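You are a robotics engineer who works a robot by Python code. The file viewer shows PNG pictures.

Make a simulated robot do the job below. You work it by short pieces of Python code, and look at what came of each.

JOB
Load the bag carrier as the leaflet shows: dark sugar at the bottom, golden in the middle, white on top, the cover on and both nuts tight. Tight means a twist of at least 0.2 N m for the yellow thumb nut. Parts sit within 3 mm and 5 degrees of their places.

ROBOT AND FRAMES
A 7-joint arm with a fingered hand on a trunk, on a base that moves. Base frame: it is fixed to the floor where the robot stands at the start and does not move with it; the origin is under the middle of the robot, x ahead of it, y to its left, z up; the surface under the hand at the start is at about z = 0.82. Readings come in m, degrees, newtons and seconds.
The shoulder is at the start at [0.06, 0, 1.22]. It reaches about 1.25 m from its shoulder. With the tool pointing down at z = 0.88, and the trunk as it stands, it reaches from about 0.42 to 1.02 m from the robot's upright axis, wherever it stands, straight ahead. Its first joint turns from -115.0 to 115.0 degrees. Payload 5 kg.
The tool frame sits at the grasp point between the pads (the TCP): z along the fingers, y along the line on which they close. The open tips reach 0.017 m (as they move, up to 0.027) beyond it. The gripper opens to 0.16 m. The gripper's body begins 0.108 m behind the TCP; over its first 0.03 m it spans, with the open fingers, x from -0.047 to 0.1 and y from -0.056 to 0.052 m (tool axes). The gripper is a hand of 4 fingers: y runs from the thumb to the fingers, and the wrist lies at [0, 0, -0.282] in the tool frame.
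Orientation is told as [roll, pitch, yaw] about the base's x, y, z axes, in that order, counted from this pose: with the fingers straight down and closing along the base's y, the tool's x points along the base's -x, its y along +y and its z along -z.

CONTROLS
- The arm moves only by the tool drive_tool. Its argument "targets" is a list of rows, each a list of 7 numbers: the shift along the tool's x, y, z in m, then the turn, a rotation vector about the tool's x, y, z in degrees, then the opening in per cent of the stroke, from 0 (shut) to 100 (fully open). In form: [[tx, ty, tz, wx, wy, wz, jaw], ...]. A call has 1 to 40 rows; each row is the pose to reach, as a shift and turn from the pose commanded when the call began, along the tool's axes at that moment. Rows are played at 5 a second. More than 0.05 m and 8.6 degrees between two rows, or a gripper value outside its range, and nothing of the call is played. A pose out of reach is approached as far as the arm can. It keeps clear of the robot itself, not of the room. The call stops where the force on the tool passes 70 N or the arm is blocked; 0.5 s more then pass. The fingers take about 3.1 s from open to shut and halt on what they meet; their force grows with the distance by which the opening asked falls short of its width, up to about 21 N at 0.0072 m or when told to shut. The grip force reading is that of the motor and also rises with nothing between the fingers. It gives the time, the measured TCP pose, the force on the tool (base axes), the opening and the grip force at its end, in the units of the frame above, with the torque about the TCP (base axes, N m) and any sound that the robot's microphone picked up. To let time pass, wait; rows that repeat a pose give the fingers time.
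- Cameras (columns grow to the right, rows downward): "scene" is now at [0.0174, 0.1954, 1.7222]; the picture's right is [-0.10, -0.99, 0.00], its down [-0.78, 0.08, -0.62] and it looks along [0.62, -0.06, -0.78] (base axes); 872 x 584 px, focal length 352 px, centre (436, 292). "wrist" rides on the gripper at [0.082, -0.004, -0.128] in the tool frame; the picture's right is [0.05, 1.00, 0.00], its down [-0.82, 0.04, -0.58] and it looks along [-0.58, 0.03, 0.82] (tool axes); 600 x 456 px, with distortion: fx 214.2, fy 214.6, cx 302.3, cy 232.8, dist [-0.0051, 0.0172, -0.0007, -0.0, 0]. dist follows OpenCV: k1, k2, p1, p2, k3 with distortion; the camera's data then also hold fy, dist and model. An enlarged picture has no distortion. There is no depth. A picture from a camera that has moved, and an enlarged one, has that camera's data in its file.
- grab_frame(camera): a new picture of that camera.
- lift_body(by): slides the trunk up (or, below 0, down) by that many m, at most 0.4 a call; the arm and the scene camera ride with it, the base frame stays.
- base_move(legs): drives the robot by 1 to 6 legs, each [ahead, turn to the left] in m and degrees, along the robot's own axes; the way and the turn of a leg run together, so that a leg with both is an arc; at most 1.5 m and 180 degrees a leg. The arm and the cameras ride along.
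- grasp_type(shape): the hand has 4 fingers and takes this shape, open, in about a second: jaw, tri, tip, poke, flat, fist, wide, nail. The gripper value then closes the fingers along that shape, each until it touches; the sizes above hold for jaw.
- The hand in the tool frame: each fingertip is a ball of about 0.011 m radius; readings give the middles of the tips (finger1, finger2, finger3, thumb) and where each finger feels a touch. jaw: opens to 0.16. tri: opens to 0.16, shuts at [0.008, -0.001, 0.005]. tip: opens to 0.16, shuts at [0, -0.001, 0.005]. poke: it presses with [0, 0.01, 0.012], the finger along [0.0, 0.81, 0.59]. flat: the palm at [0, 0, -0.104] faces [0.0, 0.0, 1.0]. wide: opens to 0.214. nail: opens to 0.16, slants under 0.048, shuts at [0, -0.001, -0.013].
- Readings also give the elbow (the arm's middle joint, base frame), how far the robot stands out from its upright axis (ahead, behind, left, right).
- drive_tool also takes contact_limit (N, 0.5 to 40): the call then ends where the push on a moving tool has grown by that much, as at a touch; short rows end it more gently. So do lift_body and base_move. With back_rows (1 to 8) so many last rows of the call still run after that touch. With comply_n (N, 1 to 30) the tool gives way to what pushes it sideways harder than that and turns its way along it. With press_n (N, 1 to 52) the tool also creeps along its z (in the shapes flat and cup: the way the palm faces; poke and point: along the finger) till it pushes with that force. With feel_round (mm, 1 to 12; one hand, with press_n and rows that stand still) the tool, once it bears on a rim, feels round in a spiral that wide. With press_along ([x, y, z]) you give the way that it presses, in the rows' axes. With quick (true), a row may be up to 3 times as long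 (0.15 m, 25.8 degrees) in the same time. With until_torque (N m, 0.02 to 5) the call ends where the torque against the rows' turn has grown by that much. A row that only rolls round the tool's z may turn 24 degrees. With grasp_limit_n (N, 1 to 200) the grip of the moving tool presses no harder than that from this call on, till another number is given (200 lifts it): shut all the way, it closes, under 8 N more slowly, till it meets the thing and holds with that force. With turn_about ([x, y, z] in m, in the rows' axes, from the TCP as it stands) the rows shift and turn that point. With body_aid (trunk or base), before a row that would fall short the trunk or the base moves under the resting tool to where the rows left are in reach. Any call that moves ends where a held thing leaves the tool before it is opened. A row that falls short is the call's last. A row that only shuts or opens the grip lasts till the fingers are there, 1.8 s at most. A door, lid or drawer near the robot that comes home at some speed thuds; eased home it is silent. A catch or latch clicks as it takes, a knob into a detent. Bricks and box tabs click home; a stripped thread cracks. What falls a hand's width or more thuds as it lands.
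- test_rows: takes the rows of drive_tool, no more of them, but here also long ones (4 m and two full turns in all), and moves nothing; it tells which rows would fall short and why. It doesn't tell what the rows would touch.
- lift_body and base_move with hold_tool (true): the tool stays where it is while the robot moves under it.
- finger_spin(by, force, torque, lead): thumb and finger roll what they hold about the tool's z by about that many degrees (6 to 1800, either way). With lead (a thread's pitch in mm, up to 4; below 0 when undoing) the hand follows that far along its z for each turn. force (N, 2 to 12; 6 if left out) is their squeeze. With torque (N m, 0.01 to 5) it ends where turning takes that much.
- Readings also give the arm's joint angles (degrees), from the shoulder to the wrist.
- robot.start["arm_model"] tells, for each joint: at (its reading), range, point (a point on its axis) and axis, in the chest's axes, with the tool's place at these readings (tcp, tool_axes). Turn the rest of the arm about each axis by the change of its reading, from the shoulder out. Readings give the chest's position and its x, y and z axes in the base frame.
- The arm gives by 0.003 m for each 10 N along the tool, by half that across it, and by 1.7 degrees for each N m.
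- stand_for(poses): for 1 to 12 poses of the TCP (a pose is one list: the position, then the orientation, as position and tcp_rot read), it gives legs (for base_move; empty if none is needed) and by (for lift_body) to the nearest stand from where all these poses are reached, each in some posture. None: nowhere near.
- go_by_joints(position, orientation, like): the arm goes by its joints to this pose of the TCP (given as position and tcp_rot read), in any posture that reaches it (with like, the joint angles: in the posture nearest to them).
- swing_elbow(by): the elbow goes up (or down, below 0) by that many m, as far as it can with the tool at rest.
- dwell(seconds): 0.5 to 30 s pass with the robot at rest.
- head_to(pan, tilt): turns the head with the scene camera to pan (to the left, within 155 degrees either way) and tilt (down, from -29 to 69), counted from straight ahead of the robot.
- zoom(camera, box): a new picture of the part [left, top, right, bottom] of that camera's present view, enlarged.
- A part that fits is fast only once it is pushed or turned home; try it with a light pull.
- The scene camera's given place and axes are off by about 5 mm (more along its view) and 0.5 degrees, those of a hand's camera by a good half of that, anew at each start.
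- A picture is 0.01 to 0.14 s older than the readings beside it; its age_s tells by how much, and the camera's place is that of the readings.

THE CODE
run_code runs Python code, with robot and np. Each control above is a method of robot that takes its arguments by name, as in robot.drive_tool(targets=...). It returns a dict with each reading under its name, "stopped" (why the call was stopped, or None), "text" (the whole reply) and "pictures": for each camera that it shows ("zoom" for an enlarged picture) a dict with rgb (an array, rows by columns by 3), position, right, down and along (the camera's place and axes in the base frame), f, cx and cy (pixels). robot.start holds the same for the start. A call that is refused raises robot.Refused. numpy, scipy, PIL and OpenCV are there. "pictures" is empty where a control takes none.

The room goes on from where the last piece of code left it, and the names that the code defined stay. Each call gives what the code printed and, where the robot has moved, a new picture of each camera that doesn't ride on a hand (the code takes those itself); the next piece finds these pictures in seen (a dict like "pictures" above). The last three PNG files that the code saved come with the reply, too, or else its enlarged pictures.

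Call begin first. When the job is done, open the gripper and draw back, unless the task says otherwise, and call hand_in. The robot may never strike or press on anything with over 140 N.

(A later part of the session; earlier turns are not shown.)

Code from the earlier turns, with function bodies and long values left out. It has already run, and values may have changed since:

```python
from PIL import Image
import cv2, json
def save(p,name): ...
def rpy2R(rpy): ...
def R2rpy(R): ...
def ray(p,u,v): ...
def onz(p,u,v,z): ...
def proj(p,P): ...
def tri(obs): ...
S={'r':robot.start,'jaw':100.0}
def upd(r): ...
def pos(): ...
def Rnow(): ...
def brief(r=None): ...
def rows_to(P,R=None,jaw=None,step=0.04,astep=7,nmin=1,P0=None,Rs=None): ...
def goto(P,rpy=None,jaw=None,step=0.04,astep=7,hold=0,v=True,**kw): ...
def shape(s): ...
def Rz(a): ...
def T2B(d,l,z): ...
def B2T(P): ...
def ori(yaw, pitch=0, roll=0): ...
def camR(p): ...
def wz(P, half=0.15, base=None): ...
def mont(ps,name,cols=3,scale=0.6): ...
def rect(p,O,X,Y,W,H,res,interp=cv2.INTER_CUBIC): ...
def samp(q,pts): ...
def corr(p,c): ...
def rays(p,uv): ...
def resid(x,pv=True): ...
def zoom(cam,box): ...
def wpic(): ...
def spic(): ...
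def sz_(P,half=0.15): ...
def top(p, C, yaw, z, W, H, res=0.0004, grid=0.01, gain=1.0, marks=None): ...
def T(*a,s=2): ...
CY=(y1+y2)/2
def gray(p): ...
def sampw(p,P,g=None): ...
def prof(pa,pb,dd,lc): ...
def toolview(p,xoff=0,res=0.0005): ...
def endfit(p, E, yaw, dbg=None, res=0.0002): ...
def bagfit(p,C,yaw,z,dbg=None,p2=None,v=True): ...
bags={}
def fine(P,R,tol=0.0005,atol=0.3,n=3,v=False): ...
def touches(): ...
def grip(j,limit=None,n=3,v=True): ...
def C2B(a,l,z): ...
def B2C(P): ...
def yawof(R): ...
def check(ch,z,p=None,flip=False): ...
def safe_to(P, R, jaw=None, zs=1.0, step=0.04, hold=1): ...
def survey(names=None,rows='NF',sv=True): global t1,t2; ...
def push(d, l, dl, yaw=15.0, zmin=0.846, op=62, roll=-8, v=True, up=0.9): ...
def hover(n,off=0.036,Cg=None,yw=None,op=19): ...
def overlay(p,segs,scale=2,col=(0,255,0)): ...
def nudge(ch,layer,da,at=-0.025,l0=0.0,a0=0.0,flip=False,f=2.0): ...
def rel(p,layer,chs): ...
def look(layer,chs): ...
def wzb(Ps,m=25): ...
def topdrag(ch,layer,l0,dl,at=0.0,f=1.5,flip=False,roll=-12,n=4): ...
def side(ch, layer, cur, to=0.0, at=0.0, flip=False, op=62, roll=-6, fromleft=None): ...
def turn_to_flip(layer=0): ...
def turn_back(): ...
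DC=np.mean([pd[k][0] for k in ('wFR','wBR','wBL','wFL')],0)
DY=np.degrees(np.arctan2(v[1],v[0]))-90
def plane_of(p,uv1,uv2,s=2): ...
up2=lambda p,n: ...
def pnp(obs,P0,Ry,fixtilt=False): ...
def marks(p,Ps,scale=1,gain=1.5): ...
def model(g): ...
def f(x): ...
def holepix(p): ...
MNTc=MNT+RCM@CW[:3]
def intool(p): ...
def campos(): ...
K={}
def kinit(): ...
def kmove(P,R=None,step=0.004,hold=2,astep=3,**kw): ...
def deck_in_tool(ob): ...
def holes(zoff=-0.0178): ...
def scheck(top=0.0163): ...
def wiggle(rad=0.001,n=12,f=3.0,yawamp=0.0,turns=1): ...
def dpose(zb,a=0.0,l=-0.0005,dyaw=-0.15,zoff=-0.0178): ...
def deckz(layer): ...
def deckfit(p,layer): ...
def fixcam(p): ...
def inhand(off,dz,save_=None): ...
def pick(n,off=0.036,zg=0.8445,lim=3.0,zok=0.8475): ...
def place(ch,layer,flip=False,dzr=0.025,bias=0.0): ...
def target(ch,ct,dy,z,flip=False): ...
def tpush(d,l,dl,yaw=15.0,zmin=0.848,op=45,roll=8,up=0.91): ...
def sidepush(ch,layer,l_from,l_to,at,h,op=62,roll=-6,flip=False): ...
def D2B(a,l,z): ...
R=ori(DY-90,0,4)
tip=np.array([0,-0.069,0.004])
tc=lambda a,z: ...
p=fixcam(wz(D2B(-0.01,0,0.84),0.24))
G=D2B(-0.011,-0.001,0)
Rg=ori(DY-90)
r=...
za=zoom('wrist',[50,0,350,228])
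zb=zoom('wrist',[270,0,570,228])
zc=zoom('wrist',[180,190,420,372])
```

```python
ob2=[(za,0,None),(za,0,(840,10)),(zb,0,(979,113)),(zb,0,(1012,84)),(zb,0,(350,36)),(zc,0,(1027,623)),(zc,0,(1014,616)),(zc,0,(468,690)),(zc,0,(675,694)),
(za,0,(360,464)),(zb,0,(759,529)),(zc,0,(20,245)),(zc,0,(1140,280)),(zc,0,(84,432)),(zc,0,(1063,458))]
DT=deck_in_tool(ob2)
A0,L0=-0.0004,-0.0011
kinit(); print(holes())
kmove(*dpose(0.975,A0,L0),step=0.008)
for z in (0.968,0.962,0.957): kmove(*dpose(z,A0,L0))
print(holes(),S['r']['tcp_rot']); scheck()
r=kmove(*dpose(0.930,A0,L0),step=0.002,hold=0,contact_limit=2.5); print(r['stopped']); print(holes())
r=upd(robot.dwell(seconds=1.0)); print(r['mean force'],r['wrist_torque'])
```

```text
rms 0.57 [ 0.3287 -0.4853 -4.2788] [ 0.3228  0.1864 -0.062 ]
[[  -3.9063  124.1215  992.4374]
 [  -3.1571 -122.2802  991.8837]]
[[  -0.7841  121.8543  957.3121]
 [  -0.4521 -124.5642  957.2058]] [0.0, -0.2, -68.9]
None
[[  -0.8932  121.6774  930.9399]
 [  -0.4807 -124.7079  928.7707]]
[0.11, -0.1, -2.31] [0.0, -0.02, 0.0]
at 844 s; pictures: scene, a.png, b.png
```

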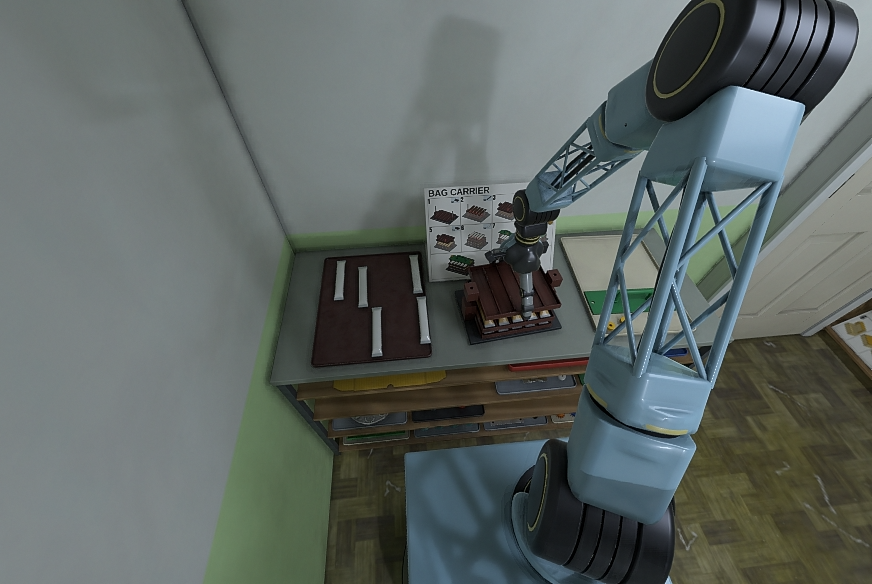

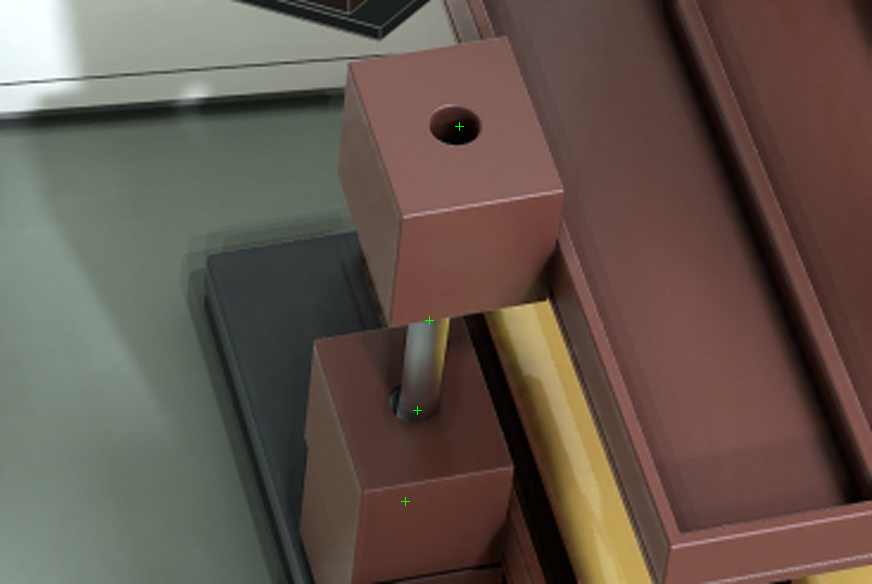

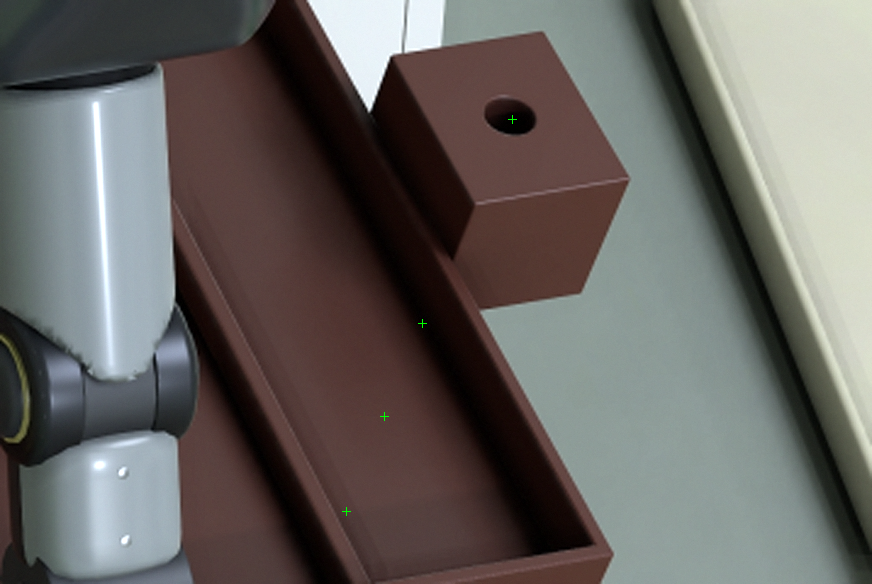

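```python
r=kmove(K['P']+[0,0,-0.018],step=0.003,hold=2,contact_limit=4); print(r['stopped'],holes())
r=kmove(K['P']+[0,0,-0.013],step=0.002,hold=0,contact_limit=4); print(r['stopped']); r=upd(robot.dwell(seconds=1.0)); print(holes(),r['mean force'],r['wrist_torque'])
if r['mean force'][2]<-0.5:
    r=kmove(K['P']+[0,0,-0.001],step=0.001,hold=4); print(holes(),r['mean force'],r['wrist_torque'])
if holes()[:,2].max()<906:
    grip(94,n=4)
    goto(pos()+[0,0,0.03],step=0.006,contact_limit=4); goto([*pos()[:2],1.05],step=0.025,v=False)
    shape('jaw'); goto(C2B(0,0,1.07),ori(CY),v=False)
    p,E=look(2,[]); save(sz_(C2B(0,0,0.89),0.19),'a.png')
```

```text
None [[  -0.5546  121.2998  912.7178]
 [  -0.403  -125.093   910.979 ]]
stopped in row 7: the force on the tool changed by as much as was asked; the commanded pose now lies on the row's line, as far along as the tool got
[[   0.5198  121.0287  903.4126]
 [   0.4096 -125.3499  901.2318]] [-0.82, 0.52, -1.88] [-0.02, 0.01, -0.07]
[[  -0.2217  121.0297  903.1593]
 [   0.0164 -125.3553  901.3308]] [0.42, 0.04, -0.19] [-0.01, 0.02, -0.03]
t 852.0 pos [0.7177, 0.0996, 0.9154] rot [0.6, 0.3, -69.1] F [0.2, -0.1, 0.1] T [0.02, 0.0, 0.03] w 0.2017 ff 0.1 stop None
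    {'mean force': [-0.01, 0.08, 0.43], "joints allow a turn about the tool's z of": [240.0, -210.0]}
    tips [[0.0303, 0.1107, -0.0072], [0.0003, 0.1111, -0.0078], [-0.0297, 0.1112, -0.0063], [0.0004, -0.114, -0.0098]]
t 853.9 pos [0.7181, 0.1007, 0.945] rot [0.6, 0.3, -69.2] F [-0.6, 0.3, 0.2] T [0.0, 0.02, 0.0] w 0.2017 ff 0.0 stop None
    {"joints allow a turn about the tool's z of": [240.0, -210.0]}
deck: along 0.2 across -1.5 yaw -0.02 inner 179.2 x 209.1
at 860 s; pictures: scene, c.png, a.png
```

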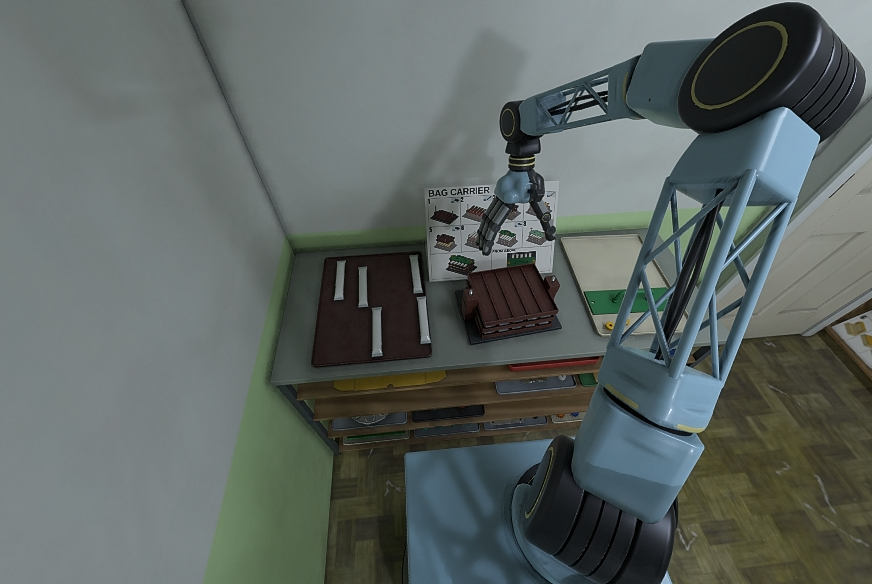

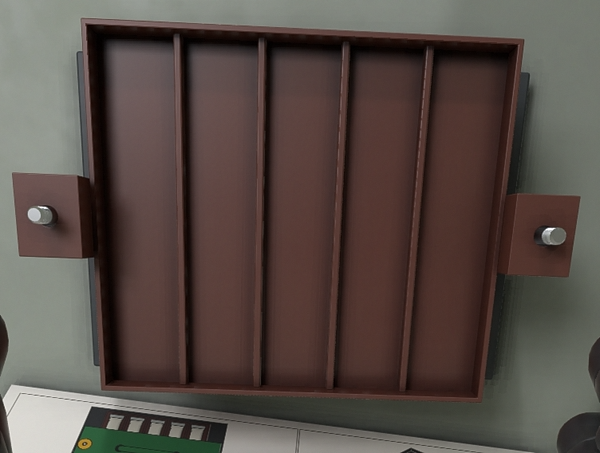

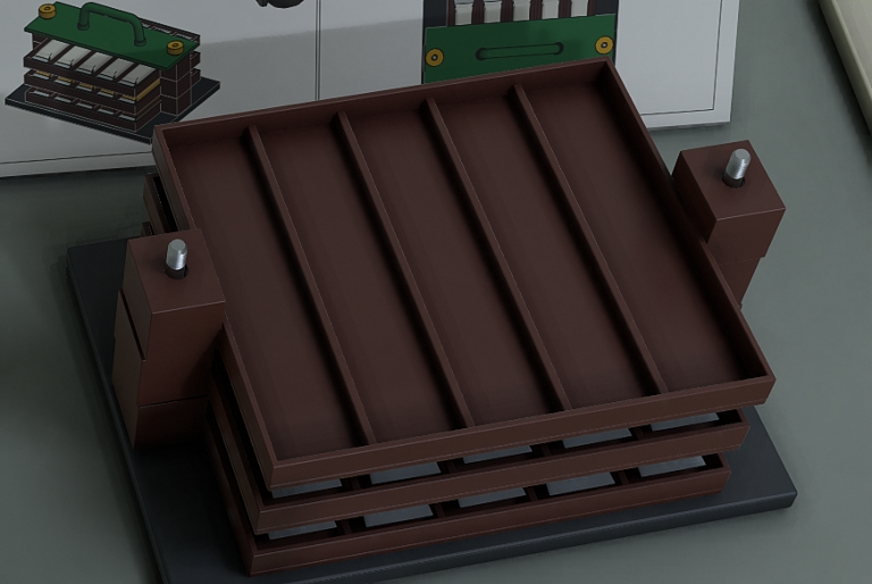

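```python
def over(P,h=0.17,yaw=None,pitch=15,jaw=100,half=0.035):
    # put the wrist camera straight above P
    R=ori(CY if yaw is None else yaw,pitch); Pt=np.array(P)+[0,0,h]-R@MNTc
    goto(Pt,R,jaw=jaw,hold=3,v=False); kinit(); kmove(Pt,R); kmove(Pt+[0,0,0.001],R)
    return fixcam(wz(P,half))
rv=[over(C2B(0,s*0.123,0.937),h=0.22) for s in (1,-1)]
ims=[top(p,C2B(0,s*0.123,0),CY,0.937,0.05,0.05,res=0.0001,grid=0.001*5,gain=1.3) for p,s in zip(rv,(1,-1))]
mont(ims,'a.png',cols=2,scale=1); print([B2C(p['position']) for p in rv])
```

```text
[array([0.0004, 0.1235, 1.1583]), array([-0.0011, -0.1227,  1.1578])]
at 868 s; pictures: scene, a.png
```

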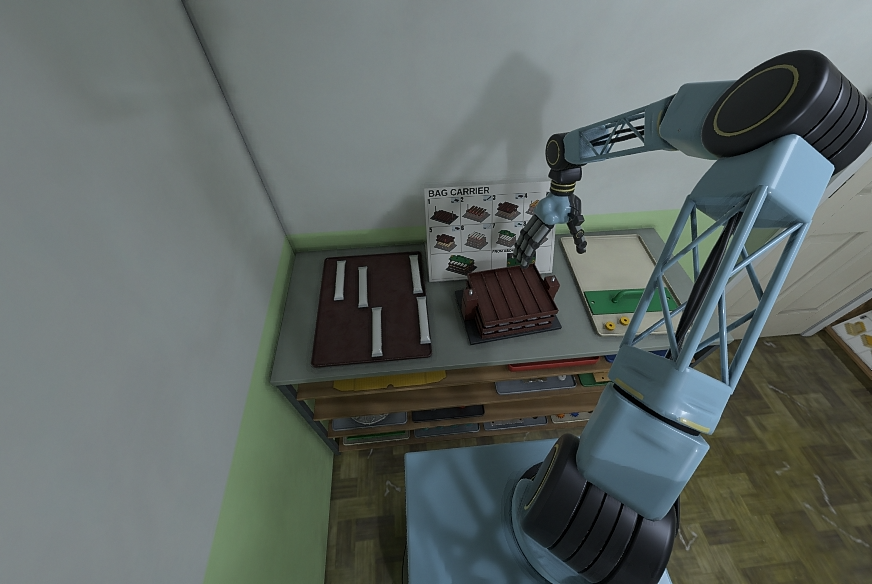

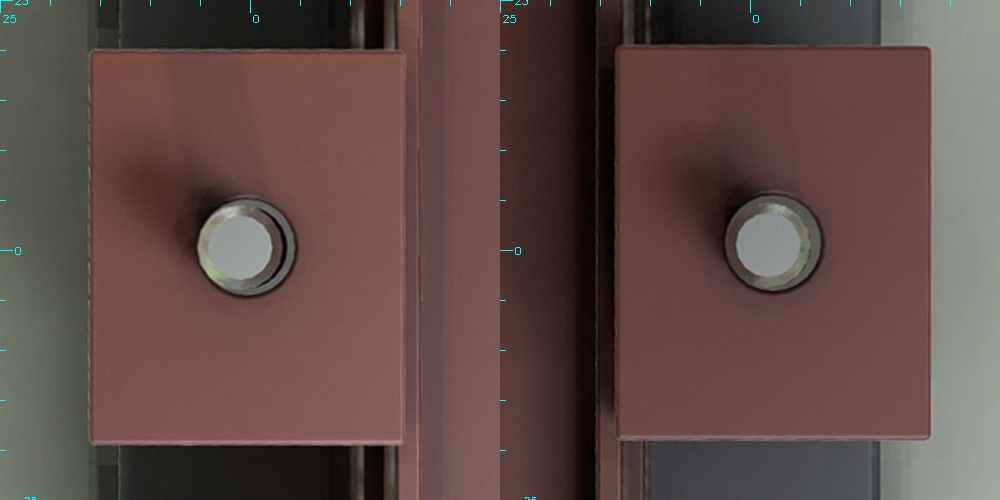

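```python
DO=[0.0003,-0.0005]
safe_to(T2B(0.70,0.25,1.03),ori(15),jaw=19)
hover('N3',off=0.0)
if pick('N3',off=0.0):
    if place(1,2,dzr=0.017):
        p,E=look(2,[1])
        safe_to(T2B(0.76,0.30,1.03),ori(15),jaw=19)
        hover('F5',off=0.0)
        if pick('F5',off=0.0):
            if place(-1,2,dzr=0.017): p,E=look(2,[-1,1])
```

```text
bag T [0.6727 0.3207] yaw 15.72 len 169.3 w 29.6 29.9 q 0.97 0.96
down: z 0.8437 F [-0.46, -0.02, -0.06] touch None None
grip w 0.0229 5.4 [[0.0294, 0.014, 0.0071], [-0.0004, 0.0129, 0.0081], [-0.0299, 0.0135, 0.0073], [-0.0001, -0.0143, 0.0062]]
inhand centre(tool mm) [-0.8151 -0.5355 10.1282] dyaw 0.15  far end dz -0.8  w 29.8 29.7 q 0.97 0.94
before release: along 0.2 across -0.8 yaw -0.26 z 0.9332 None
deck: along 0.5 across -0.8 yaw 0.09 inner 178.7 x 208.6
  channel  1 vs deck: along -0.3 across -1.3 yaw -0.36
bag T [0.8493 0.3687] yaw 17.07 len 170.1 w 29.8 30.0 q 0.97 0.96
down: z 0.8438 F [-0.05, -0.03, 0.34] touch None None
grip w 0.0226 5.8 [[0.0294, 0.0113, 0.0083], [-0.0006, 0.0126, 0.0075], [-0.03, 0.0122, 0.0079], [0.0, -0.014, 0.0057]]
inhand centre(tool mm) [ 0.2043 -1.2611  9.8623] dyaw 0.79  far end dz -0.2  w 29.6 29.8 q 0.96 0.94
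before release: along 0.4 across 0.1 yaw -0.54 z 0.9328 None
deck: along 0.5 across -0.1 yaw 0.02 inner 178.4 x 208.3
  channel -1 vs deck: along 0.2 across 0.5 yaw -1.12
  channel  1 vs deck: along -0.3 across -1.4 yaw -0.37
at 927 s; pictures: scene, b.png, c.png
```

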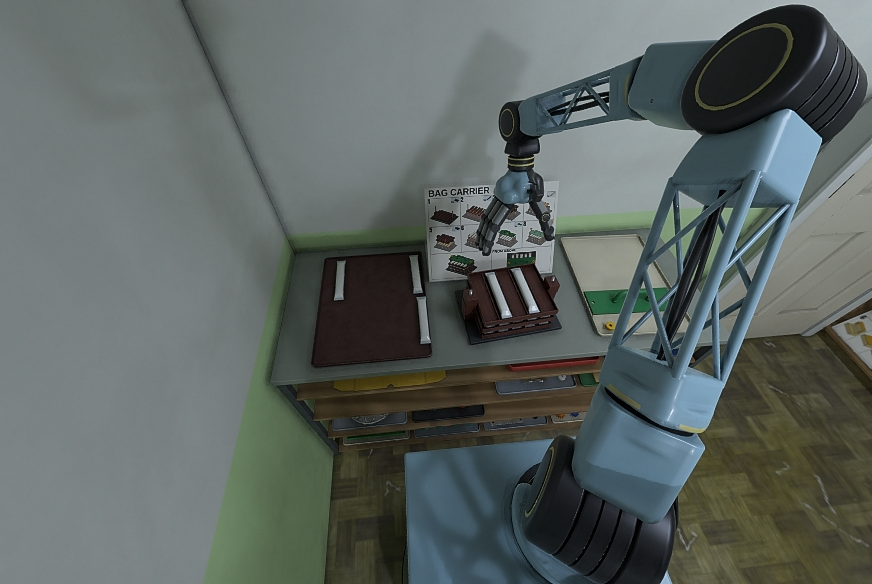

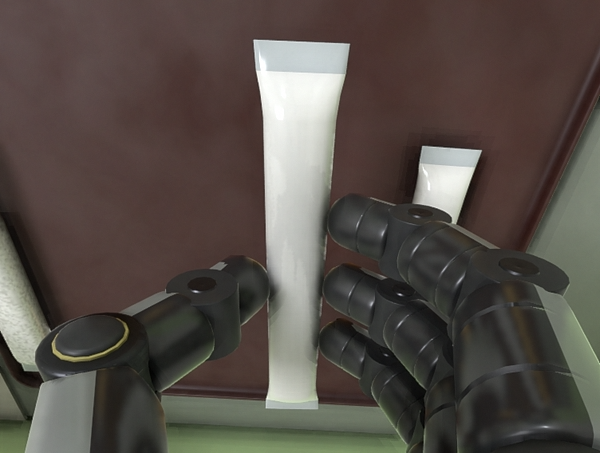

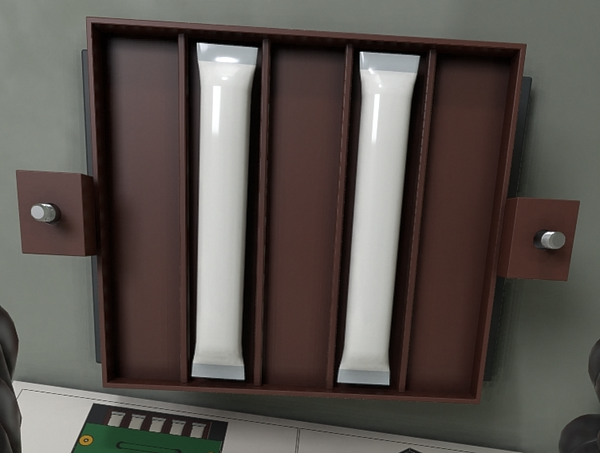

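```python
DO=[0.0003,-0.0002]
safe_to(T2B(0.78,0.36,1.03),ori(15),jaw=19)
hover('F2',off=0.036)
if pick('F2',off=0.036):
    if place(0,2,dzr=0.025,bias=0.0017):
        p,E=look(2,[-1,0,1])
        safe_to(T2B(0.70,0.25,1.03),ori(15),jaw=45)
        tpush(0.702,0.157,0.050,roll=4)
        tpush(0.868,0.172,0.030,roll=2)
        goto(T2B(0.78,0.25,1.0),ori(15,10),jaw=80,hold=4,v=False)
        pq=wz(T2B(0.79,0.24,0.834),0.28); save(pq,'a.png')
```

```text
bag T [0.8828 0.4451] yaw 16.03 len 169.5 w 29.7 29.8 q 0.97 0.96
down: z 0.8454 F [-0.15, -0.17, 0.07] touch None None
grip w 0.0219 6.4 [[0.03, 0.012, 0.0078], [0.0004, 0.0119, 0.0077], [-0.0298, 0.0112, 0.0082], [-0.0004, -0.0142, 0.0061]]
inhand centre(tool mm) [-35.9289  -1.6236  12.1332] dyaw -0.53  far end dz -1.8  w 29.7 29.3 q 0.96 0.93
before release: along 0.3 across -1.1 yaw -0.62 z 0.9411 None
deck: along 0.6 across -1.0 yaw -0.03 inner 179.0 x 209.0
  channel -1 vs deck: along 0.3 across 0.4 yaw -1.14
  channel  0 vs deck: along 0.4 across 0.2 yaw 0.49
  channel  1 vs deck: along -0.3 across -1.3 yaw -0.36
ball at [0.7029 0.1572 0.8479] F [0.2, -0.1, -0.7] touch None
ended at [0.7022 0.2072 0.8478] F [0.0, -0.3, -0.6] None
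ball at [0.8679 0.1714 0.8482] F [0.2, 0.3, 0.9] touch [None, None, None, [0.0, -0.0402, 0.013]]
ended at [0.8682 0.2025 0.848 ] F [-0.1, -0.3, 0.5] None
at 983 s; pictures: scene, b.png, c.png, a.png
```

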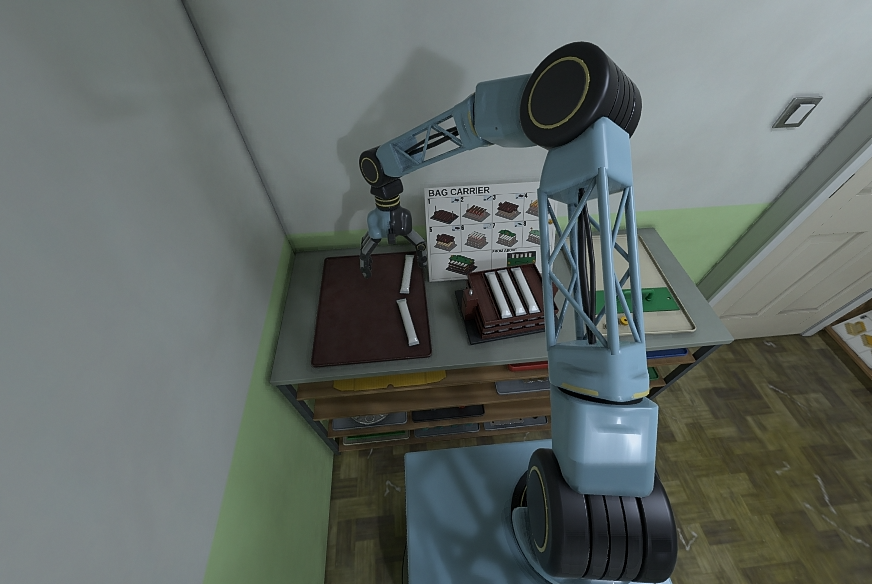

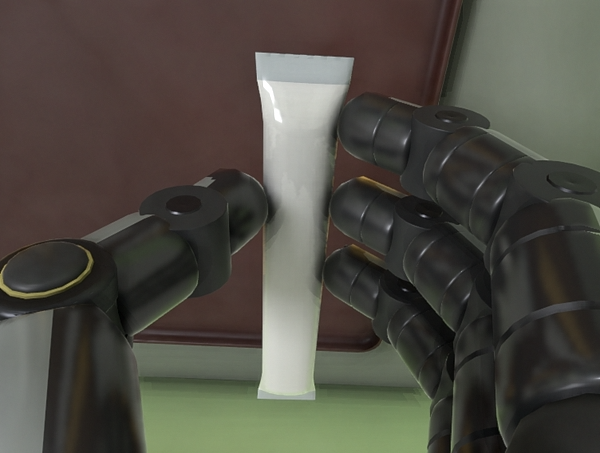

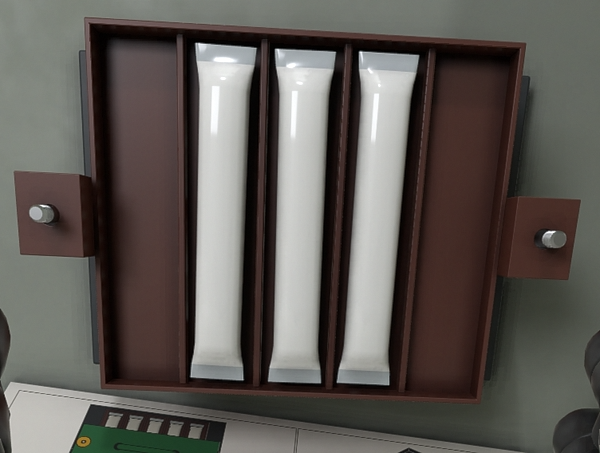

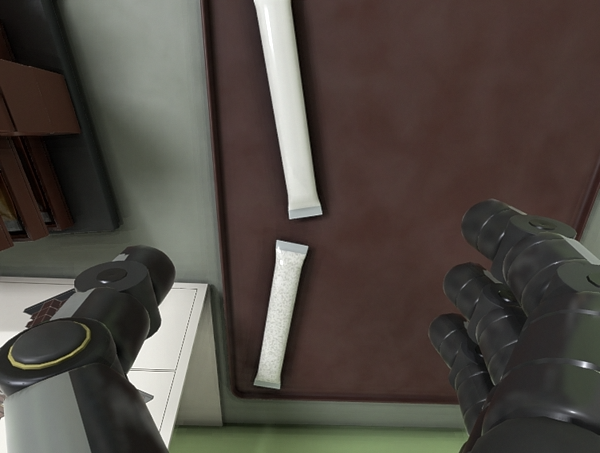

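```python
N=onz(pq,292,242,0.834); F=onz(pq,267,387,0.834); y=np.degrees(np.arctan2(*(F-N)[[1,0]])); bags['F7']=bagfit(pq,(N+F)/2,y,0.834)
F=onz(pq,306,217,0.834); N=onz(pq,272,3,0.834); y=np.degrees(np.arctan2(*(F-N)[[1,0]])); bags['N7']=(F-Rz(y)[:,0]*0.085,y); print(B2T(bags['N7'][0]),y)
hover('N7',off=0.039)
if pick('N7',off=0.039):
    if place(-2,2,dzr=0.025,bias=0.0019): p,E=look(2,[-2,-1,0,1])
```

```text
bag T [0.8898 0.2218] yaw 5.99 len 169.3 w 29.9 29.7 q 0.96 0.93
[0.699  0.2288 0.834 ] 26.054429956933816
bag T [0.6984 0.2295] yaw 25.81 len 170.5 w 29.9 30.1 q 0.97 0.96
down: z 0.8446 F [0.26, -0.25, -0.71] touch None None
grip w 0.0216 5.7 [[0.0297, 0.0118, 0.0082], [0.0004, 0.0113, 0.0084], [-0.0302, 0.0119, 0.0083], [-0.0003, -0.0145, 0.005]]
inhand centre(tool mm) [-37.0117  -1.2736  11.2233] dyaw -0.39  far end dz -1.0  w 29.7 29.6 q 0.96 0.87
before release: along 0.3 across -0.0 yaw -0.48 z 0.9412 None
deck: along -0.2 across -0.8 yaw -0.06 inner 179.4 x 209.4
  channel -2 vs deck: along -0.1 across 2.2 yaw 0.13
  channel -1 vs deck: along 0.2 across 0.4 yaw -1.15
  channel  0 vs deck: along 0.4 across 0.3 yaw 0.48
  channel  1 vs deck: along -0.3 across -1.1 yaw -0.35
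at 1011 s; pictures: scene, b.png, c.png
```

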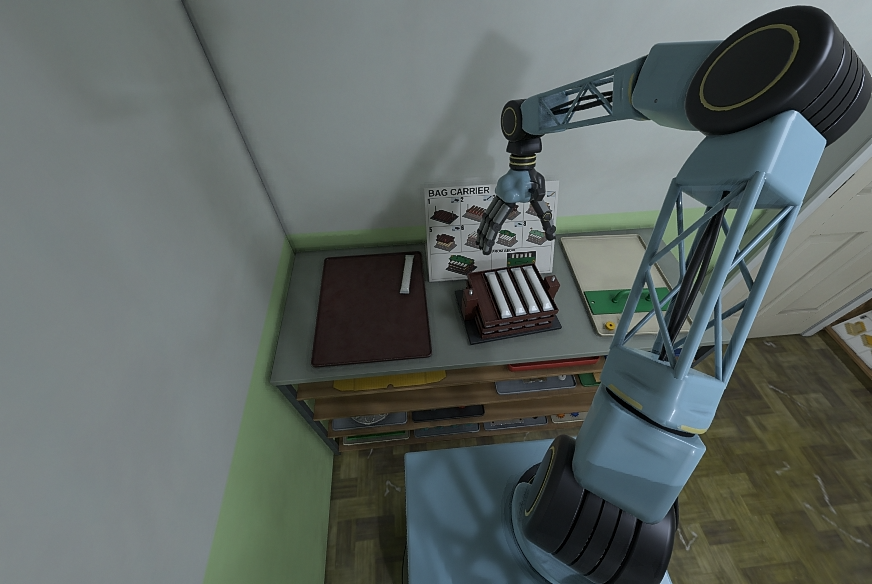

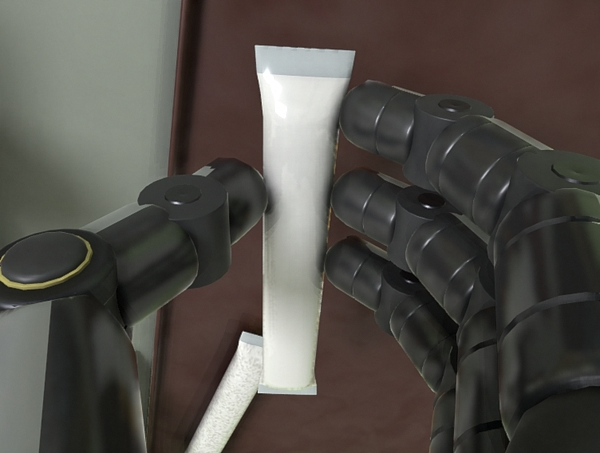

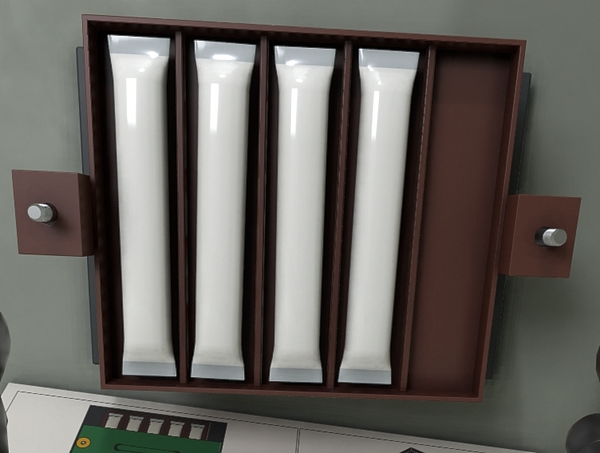

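```python
safe_to(T2B(0.76,0.24,1.03),ori(15),jaw=19)
hover('F7',off=0.039)
DO=[0.0003,-0.0012]
if pick('F7',off=0.039):
    if place(2,2,flip=True,dzr=0.025,bias=0.0026):
        p,E=look(2,[-2,-1,0,1,2])
        sidepush(-2,2,0.0215,0.0180,0.0,0.0145)
        p,E=look(2,[-2,-1,0,1,2])
```

```text
bag T [0.8898 0.2221] yaw 5.99 len 169.4 w 29.7 29.7 q 0.97 0.95
down: z 0.8439 F [0.33, -0.19, -0.01] touch None None
grip w 0.0233 5.8 [[0.03, 0.0122, 0.0073], [0.0002, 0.0134, 0.0079], [-0.0297, 0.0133, 0.0086], [0.0004, -0.0144, 0.0053]]
inhand centre(tool mm) [-39.4121  -0.0874   9.6894] dyaw 0.83  far end dz 0.3  w 29.9 29.9 q 0.96 0.93
before release: along 0.4 across -1.5 yaw -0.20 z 0.9409 None
deck: along 0.4 across -0.8 yaw 0.00 inner 178.6 x 208.5
  channel -2 vs deck: along -0.1 across 2.5 yaw 0.15
  channel -1 vs deck: along 0.2 across 0.6 yaw -1.13
  channel  0 vs deck: along 0.4 across 0.2 yaw 0.48
  channel  1 vs deck: along -0.4 across -1.4 yaw -0.35
  channel  2 vs deck: along 1.7 across -1.2 yaw -0.94
ball [ 0.0199 21.5416 14.3645] [0.     0.06   0.0059]
ball [-0.4804 17.8387 14.0871] [-0.1, 0.4, 0.1] None
deck: along -0.7 across -0.2 yaw 0.00 inner 178.9 x 208.9
  channel -2 vs deck: along -0.3 across 0.1 yaw 0.29
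  channel -1 vs deck: along 0.2 across 0.4 yaw -1.12
  channel  0 vs deck: along 0.4 across 0.1 yaw 0.48
  channel  1 vs deck: along -0.4 across -1.3 yaw -0.36
  channel  2 vs deck: along 1.7 across -1.0 yaw -0.94
at 1064 s; pictures: scene, b.png, c.png
```

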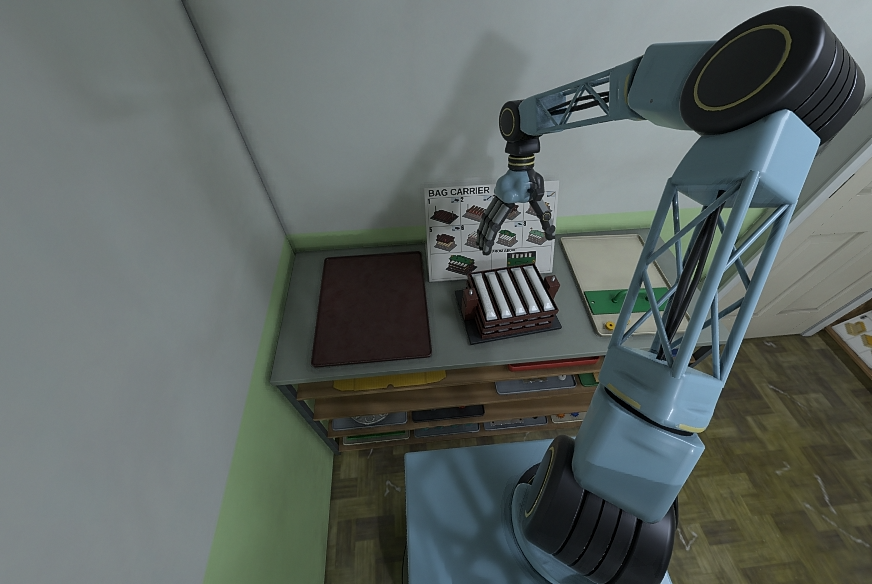

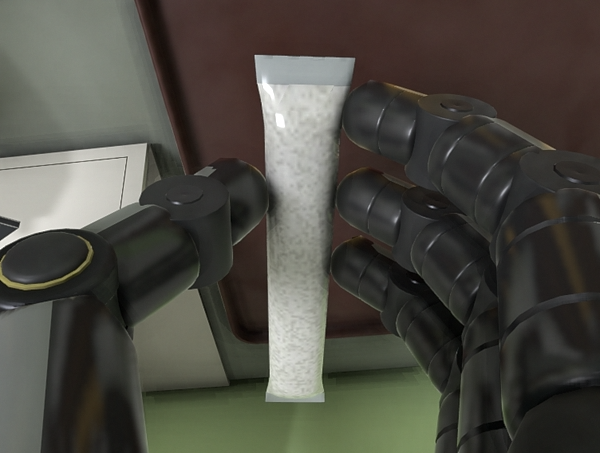

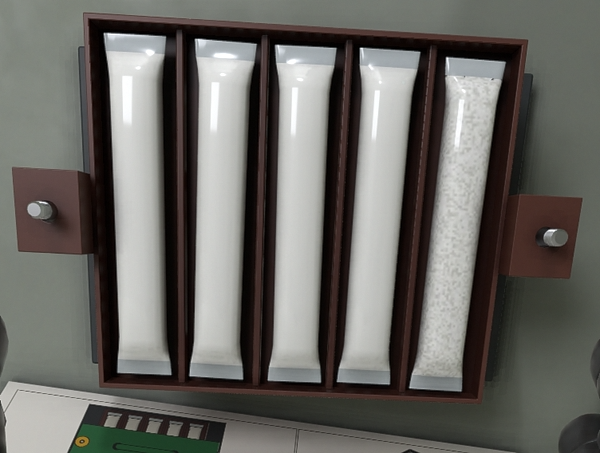

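```python
sidepush(2,2,-0.0225,-0.0186,0.0,0.0145)
sidepush(1,2,-0.0225,-0.0188,0.0,0.0145)
turn_to_flip()
nudge(2,2,-0.0026,at=0.034,a0=0.0018,flip=True)
turn_back()
p,E=look(2,[-2,-1,0,1,2])
```

```text
ball [  0.1209 -22.6198  14.6293] [0.0004 0.0609 0.0063]
ball [  1.0999 -18.8165  14.3252] [0.42, 0.05, 0.12] None
t 1085.5 pos [0.733, 0.0644, 0.9462] rot [-6.0, 0.2, 21.1] F [0.7, 0.5, 1.3] T [-0.06, 0.0, 0.01] w 0.0997 ff 0.1 stop stopped in row 5: the force on the tool changed by as much as was asked; the commanded pose now lies on the row's line, as far along as the tool got
    {'touch': [None, None, None, [-0.0055, -0.0712, 0.0173]], "joints allow a turn about the tool's z of": [330.0, -120.0], 'stopped in row 5': "the force on the tool changed by as much as was asked; the commanded pose now lies on the row's line, as far along as the tool got"}
ball [  0.9137 -21.8081  17.8284] [0.0004 0.0609 0.0063]
end0 85.2 q 0.94
hand [-2.6128 -1.3371  0.8   ] [0.8, 0.6, 1.6] bag moved -1.8 q 0.95
hand [-4.2785 -0.821   0.9   ] [-0.2, 0.6, 1.4] bag moved -2.7 q 0.95
deck: along -0.7 across -1.8 yaw 0.06 inner 179.7 x 209.9
  channel -2 vs deck: along -0.3 across -0.2 yaw 0.29
  channel -1 vs deck: along 0.2 across 0.3 yaw -1.12
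  channel  0 vs deck: along 0.4 across 0.2 yaw 0.49
  channel  1 vs deck: along -0.3 across -1.1 yaw -0.38
  channel  2 vs deck: along 0.0 across 0.5 yaw -1.04
at 1113 s; pictures: scene, b.png, c.png
```

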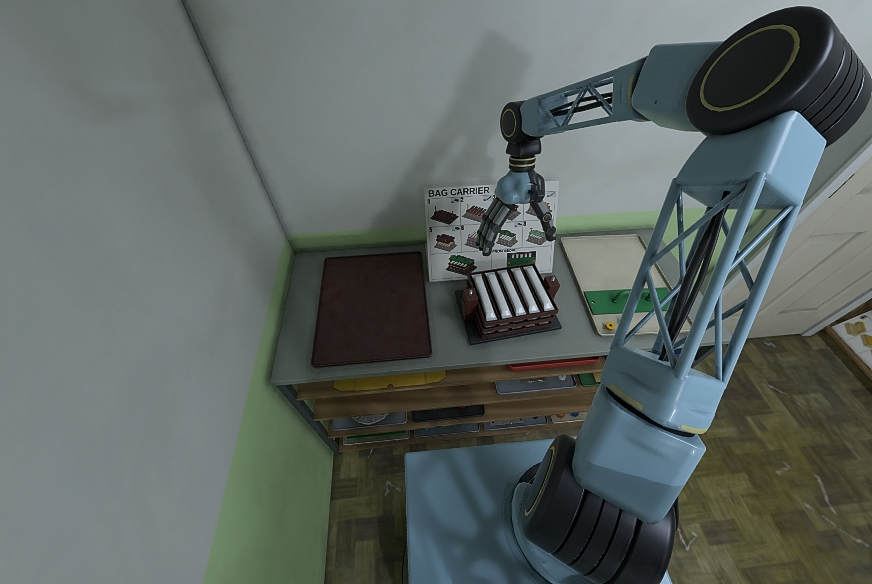

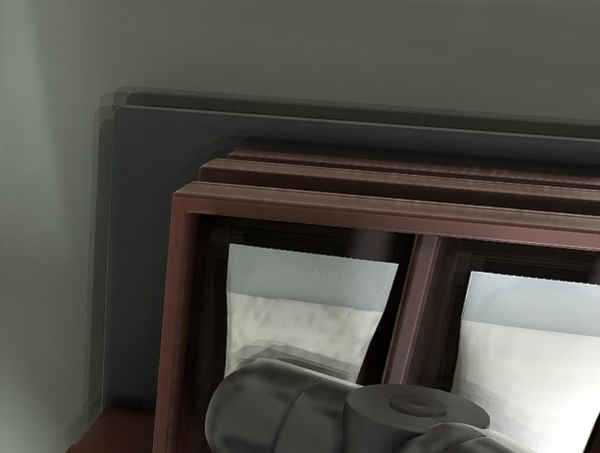

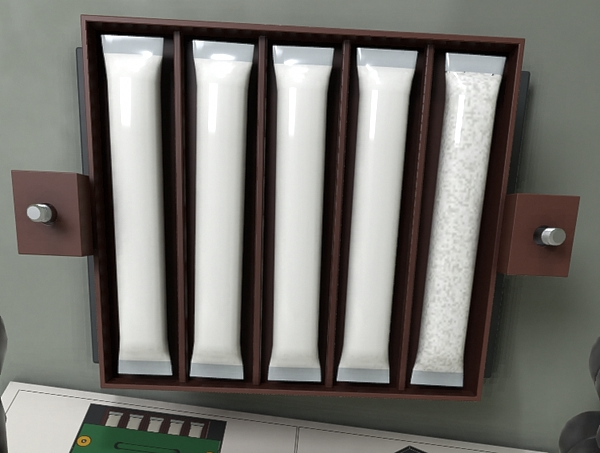

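```python
cvs=[]
safe_to(T2B(0.68,-0.30,1.05),ori(14.4,0),jaw=100)
for d,l,z,yw,pt in [(0.66,-0.38,1.03,14.4,5),(0.66,-0.60,1.03,14.4,5),(0.76,-0.49,1.02,14.4,22)]:
    safe_to(T2B(d,l,z),ori(yw,pt),jaw=100,hold=3); kinit(); kmove(K['P']+[0,0,0.002])
    cvs.append(fixcam(wzb([T2B(0.59,-0.36,0.83),T2B(0.77,-0.36,0.83),T2B(0.67,-0.63,0.83),T2B(0.77,-0.63,0.83)],m=8)))
for p,n in zip(cvs,'abc'): Image.fromarray(cv2.resize(p['rgb'],None,fx=2,fy=2,interpolation=cv2.INTER_CUBIC)).save(n+'.png')
```

```text
at 1122 s; pictures: scene, a.png, b.png, c.png
```

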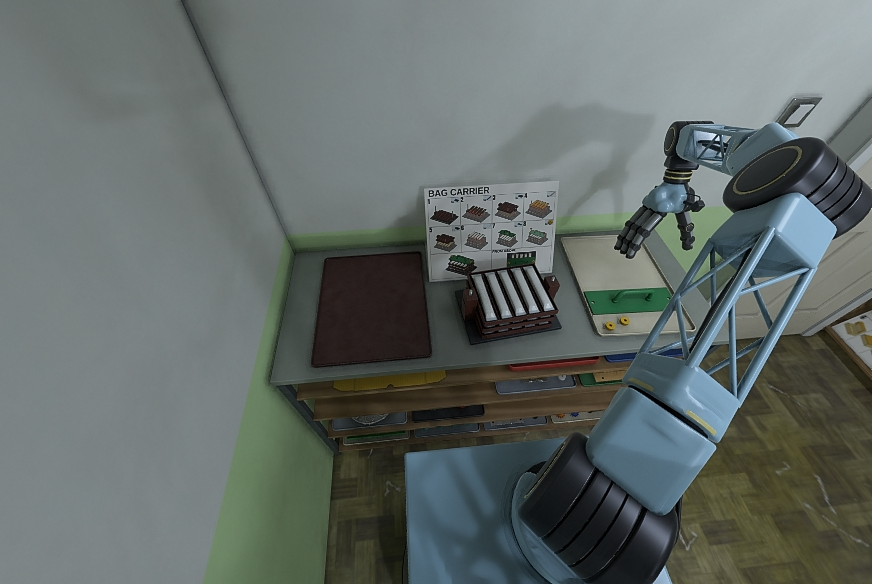

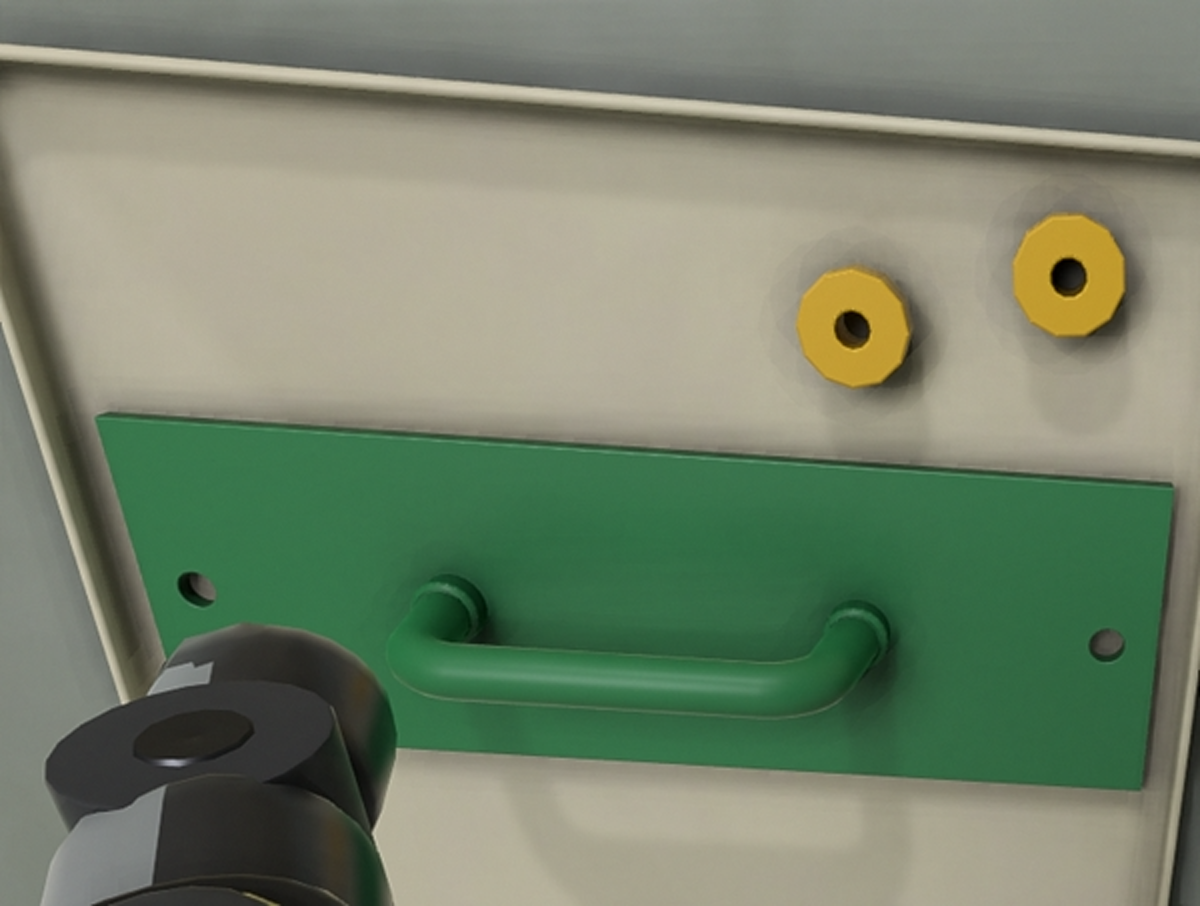

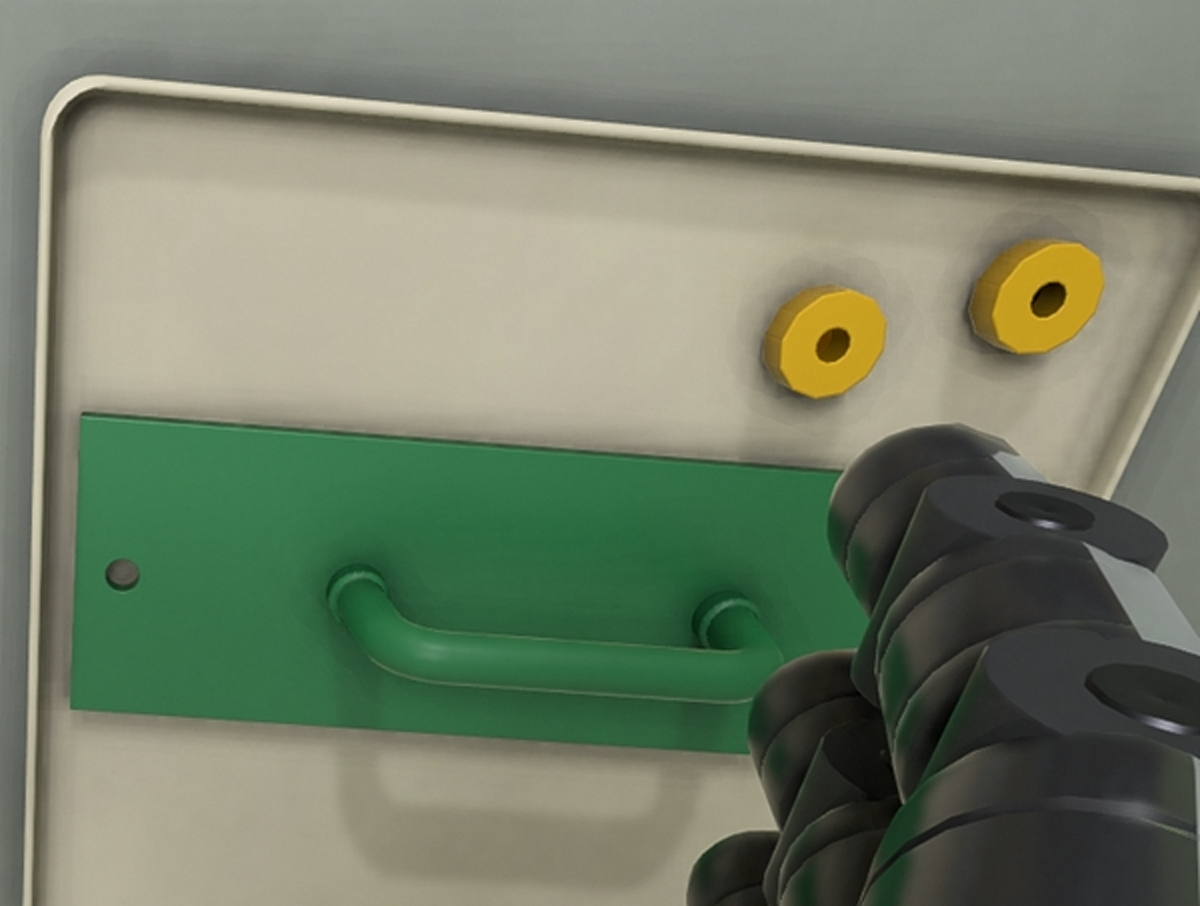

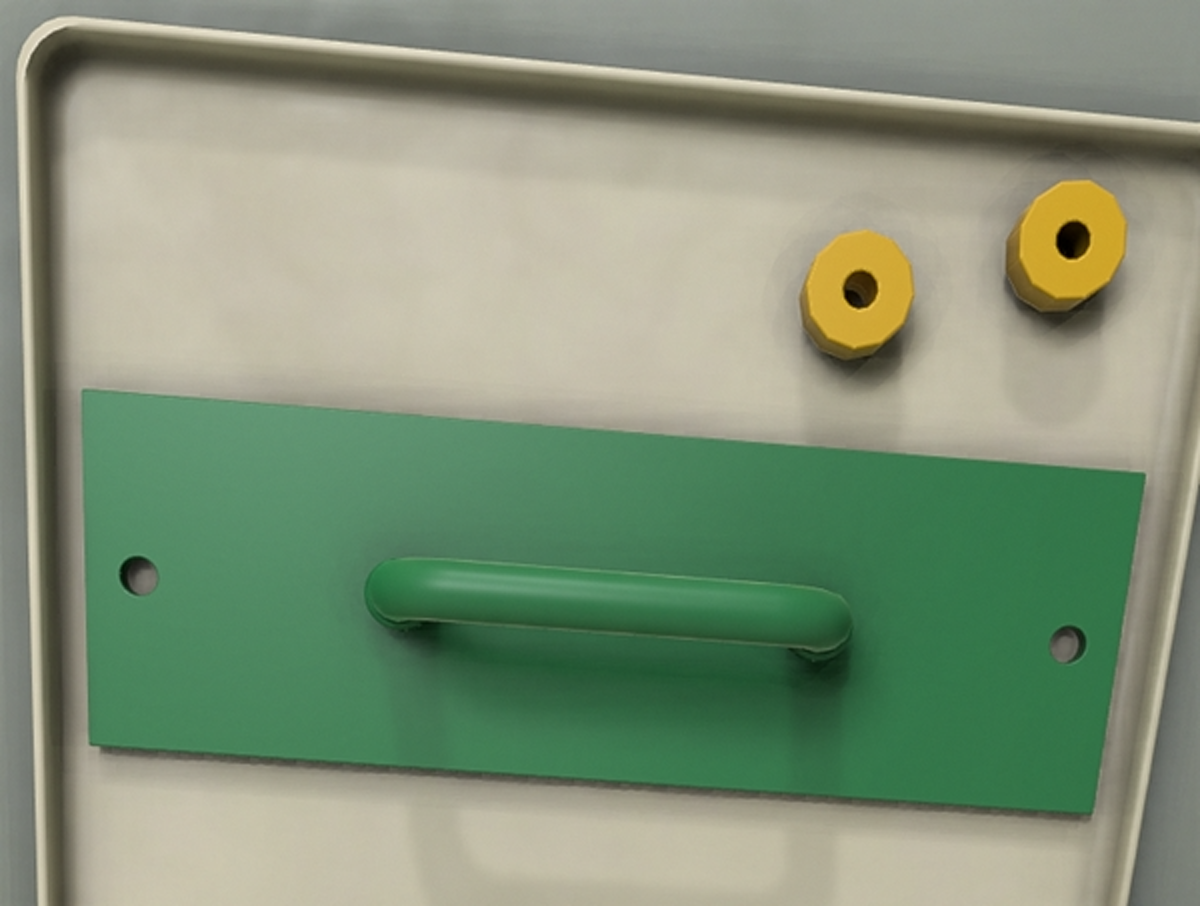

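```python
a,b,c=cvs
pc=dict(FR=T((a,97,417),(b,80,416),(c,82,390)),FL=T((a,1172,488),(c,1145,474)),BL=T((a,1141,789),(c,1092,813)),BR=T((b,71,708),(c,90,744)),
 hR=T((a,196,589),(b,122,575),(c,139,576)),hL=T((a,1106,645),(c,1067,645)),n1=T((a,1069,277),(b,1048,299),(c,1072,240)),n2=T((a,852,329),(b,833,344),(c,860,290)))
VC=(pc['hR'][0]+pc['hL'][0])/2; v=pc['hL'][0]-pc['hR'][0]; VY=np.degrees(np.arctan2(v[1],v[0]))-90; print(VC,B2T(VC),VY)
for k,(P,e) in pc.items(): print(k,P,(Rz(-VY)@(P-VC))[:2]*1000,e)
def onplane(p,u,v,O,n):
    o,d=ray(p,(u+.5)/2-.5,(v+.5)/2-.5); return o+d*((O-o)@n)/(d@n)
for p_,uv in ((a,(600,680)),(b,(560,664)),(a,(600,651)),(a,(600,709))): P=onplane(p_,*uv,VC,Rz(VY)[:,0]); print('bar',Rz(-VY)@(P-VC)*1000)
f2=lambda p,u,v,z:onz(p,(u+.5)/2-.5,(v+.5)/2-.5,z)
print('bar dia',np.linalg.norm(f2(c,620,571,0.865)-f2(c,617,634,0.865)),'hole',np.linalg.norm(f2(c,119,576,VC[2])-f2(c,159,576,VC[2])))
zn=pc['n1'][0][2]; print('nut dia',np.linalg.norm(f2(a,1014,277,zn)-f2(a,1125,277,zn)),'bore',np.linalg.norm(f2(a,1051,277,zn)-f2(a,1087,277,zn)))
```

```text
[ 0.8173 -0.2904  0.8282] [ 0.7194 -0.4845  0.8282] 12.90744775512222
FR [ 0.8048 -0.4347  0.828 ] [ -44.3769 -137.8517] [0.0, 0.0004, 0.0004]
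FL [ 0.7429 -0.1664  0.8277] [-44.798  137.4384] [0.0005, 0.0005]
BL [ 0.83   -0.1458  0.8269] [ 44.6903 138.0727] [0.0003, 0.0003]
BR [ 0.8914 -0.4141  0.829 ] [  44.6483 -137.1664] [0.0005, 0.0005]
hR [ 0.8449 -0.4111  0.8291] [  -0.     -123.8092] [0.0003, 0.0004, 0.0005]
hL [ 0.7896 -0.1697  0.8273] [ -0.     123.8092] [0.0003, 0.0003]
n1 [ 0.7007 -0.2079  0.8397] [-95.2166 106.4437] [0.0004, 0.0008, 0.0009]
n2 [ 0.7266 -0.254   0.8396] [-80.2163  55.7409] [0.0005, 0.0008, 0.0009]
bar [ 0.     -2.9652 43.9195]
bar [ 0.     -5.1993 43.7369]
bar [-0.     -8.4233 25.643 ]
bar [ 0.      2.0112 60.5829]
bar dia 0.014472384194391046 hole 0.010436408559630765
nut dia 0.026005594941949622 bore 0.00843421934587351
at 1122 s; pictures: none, as the robot has not moved
```

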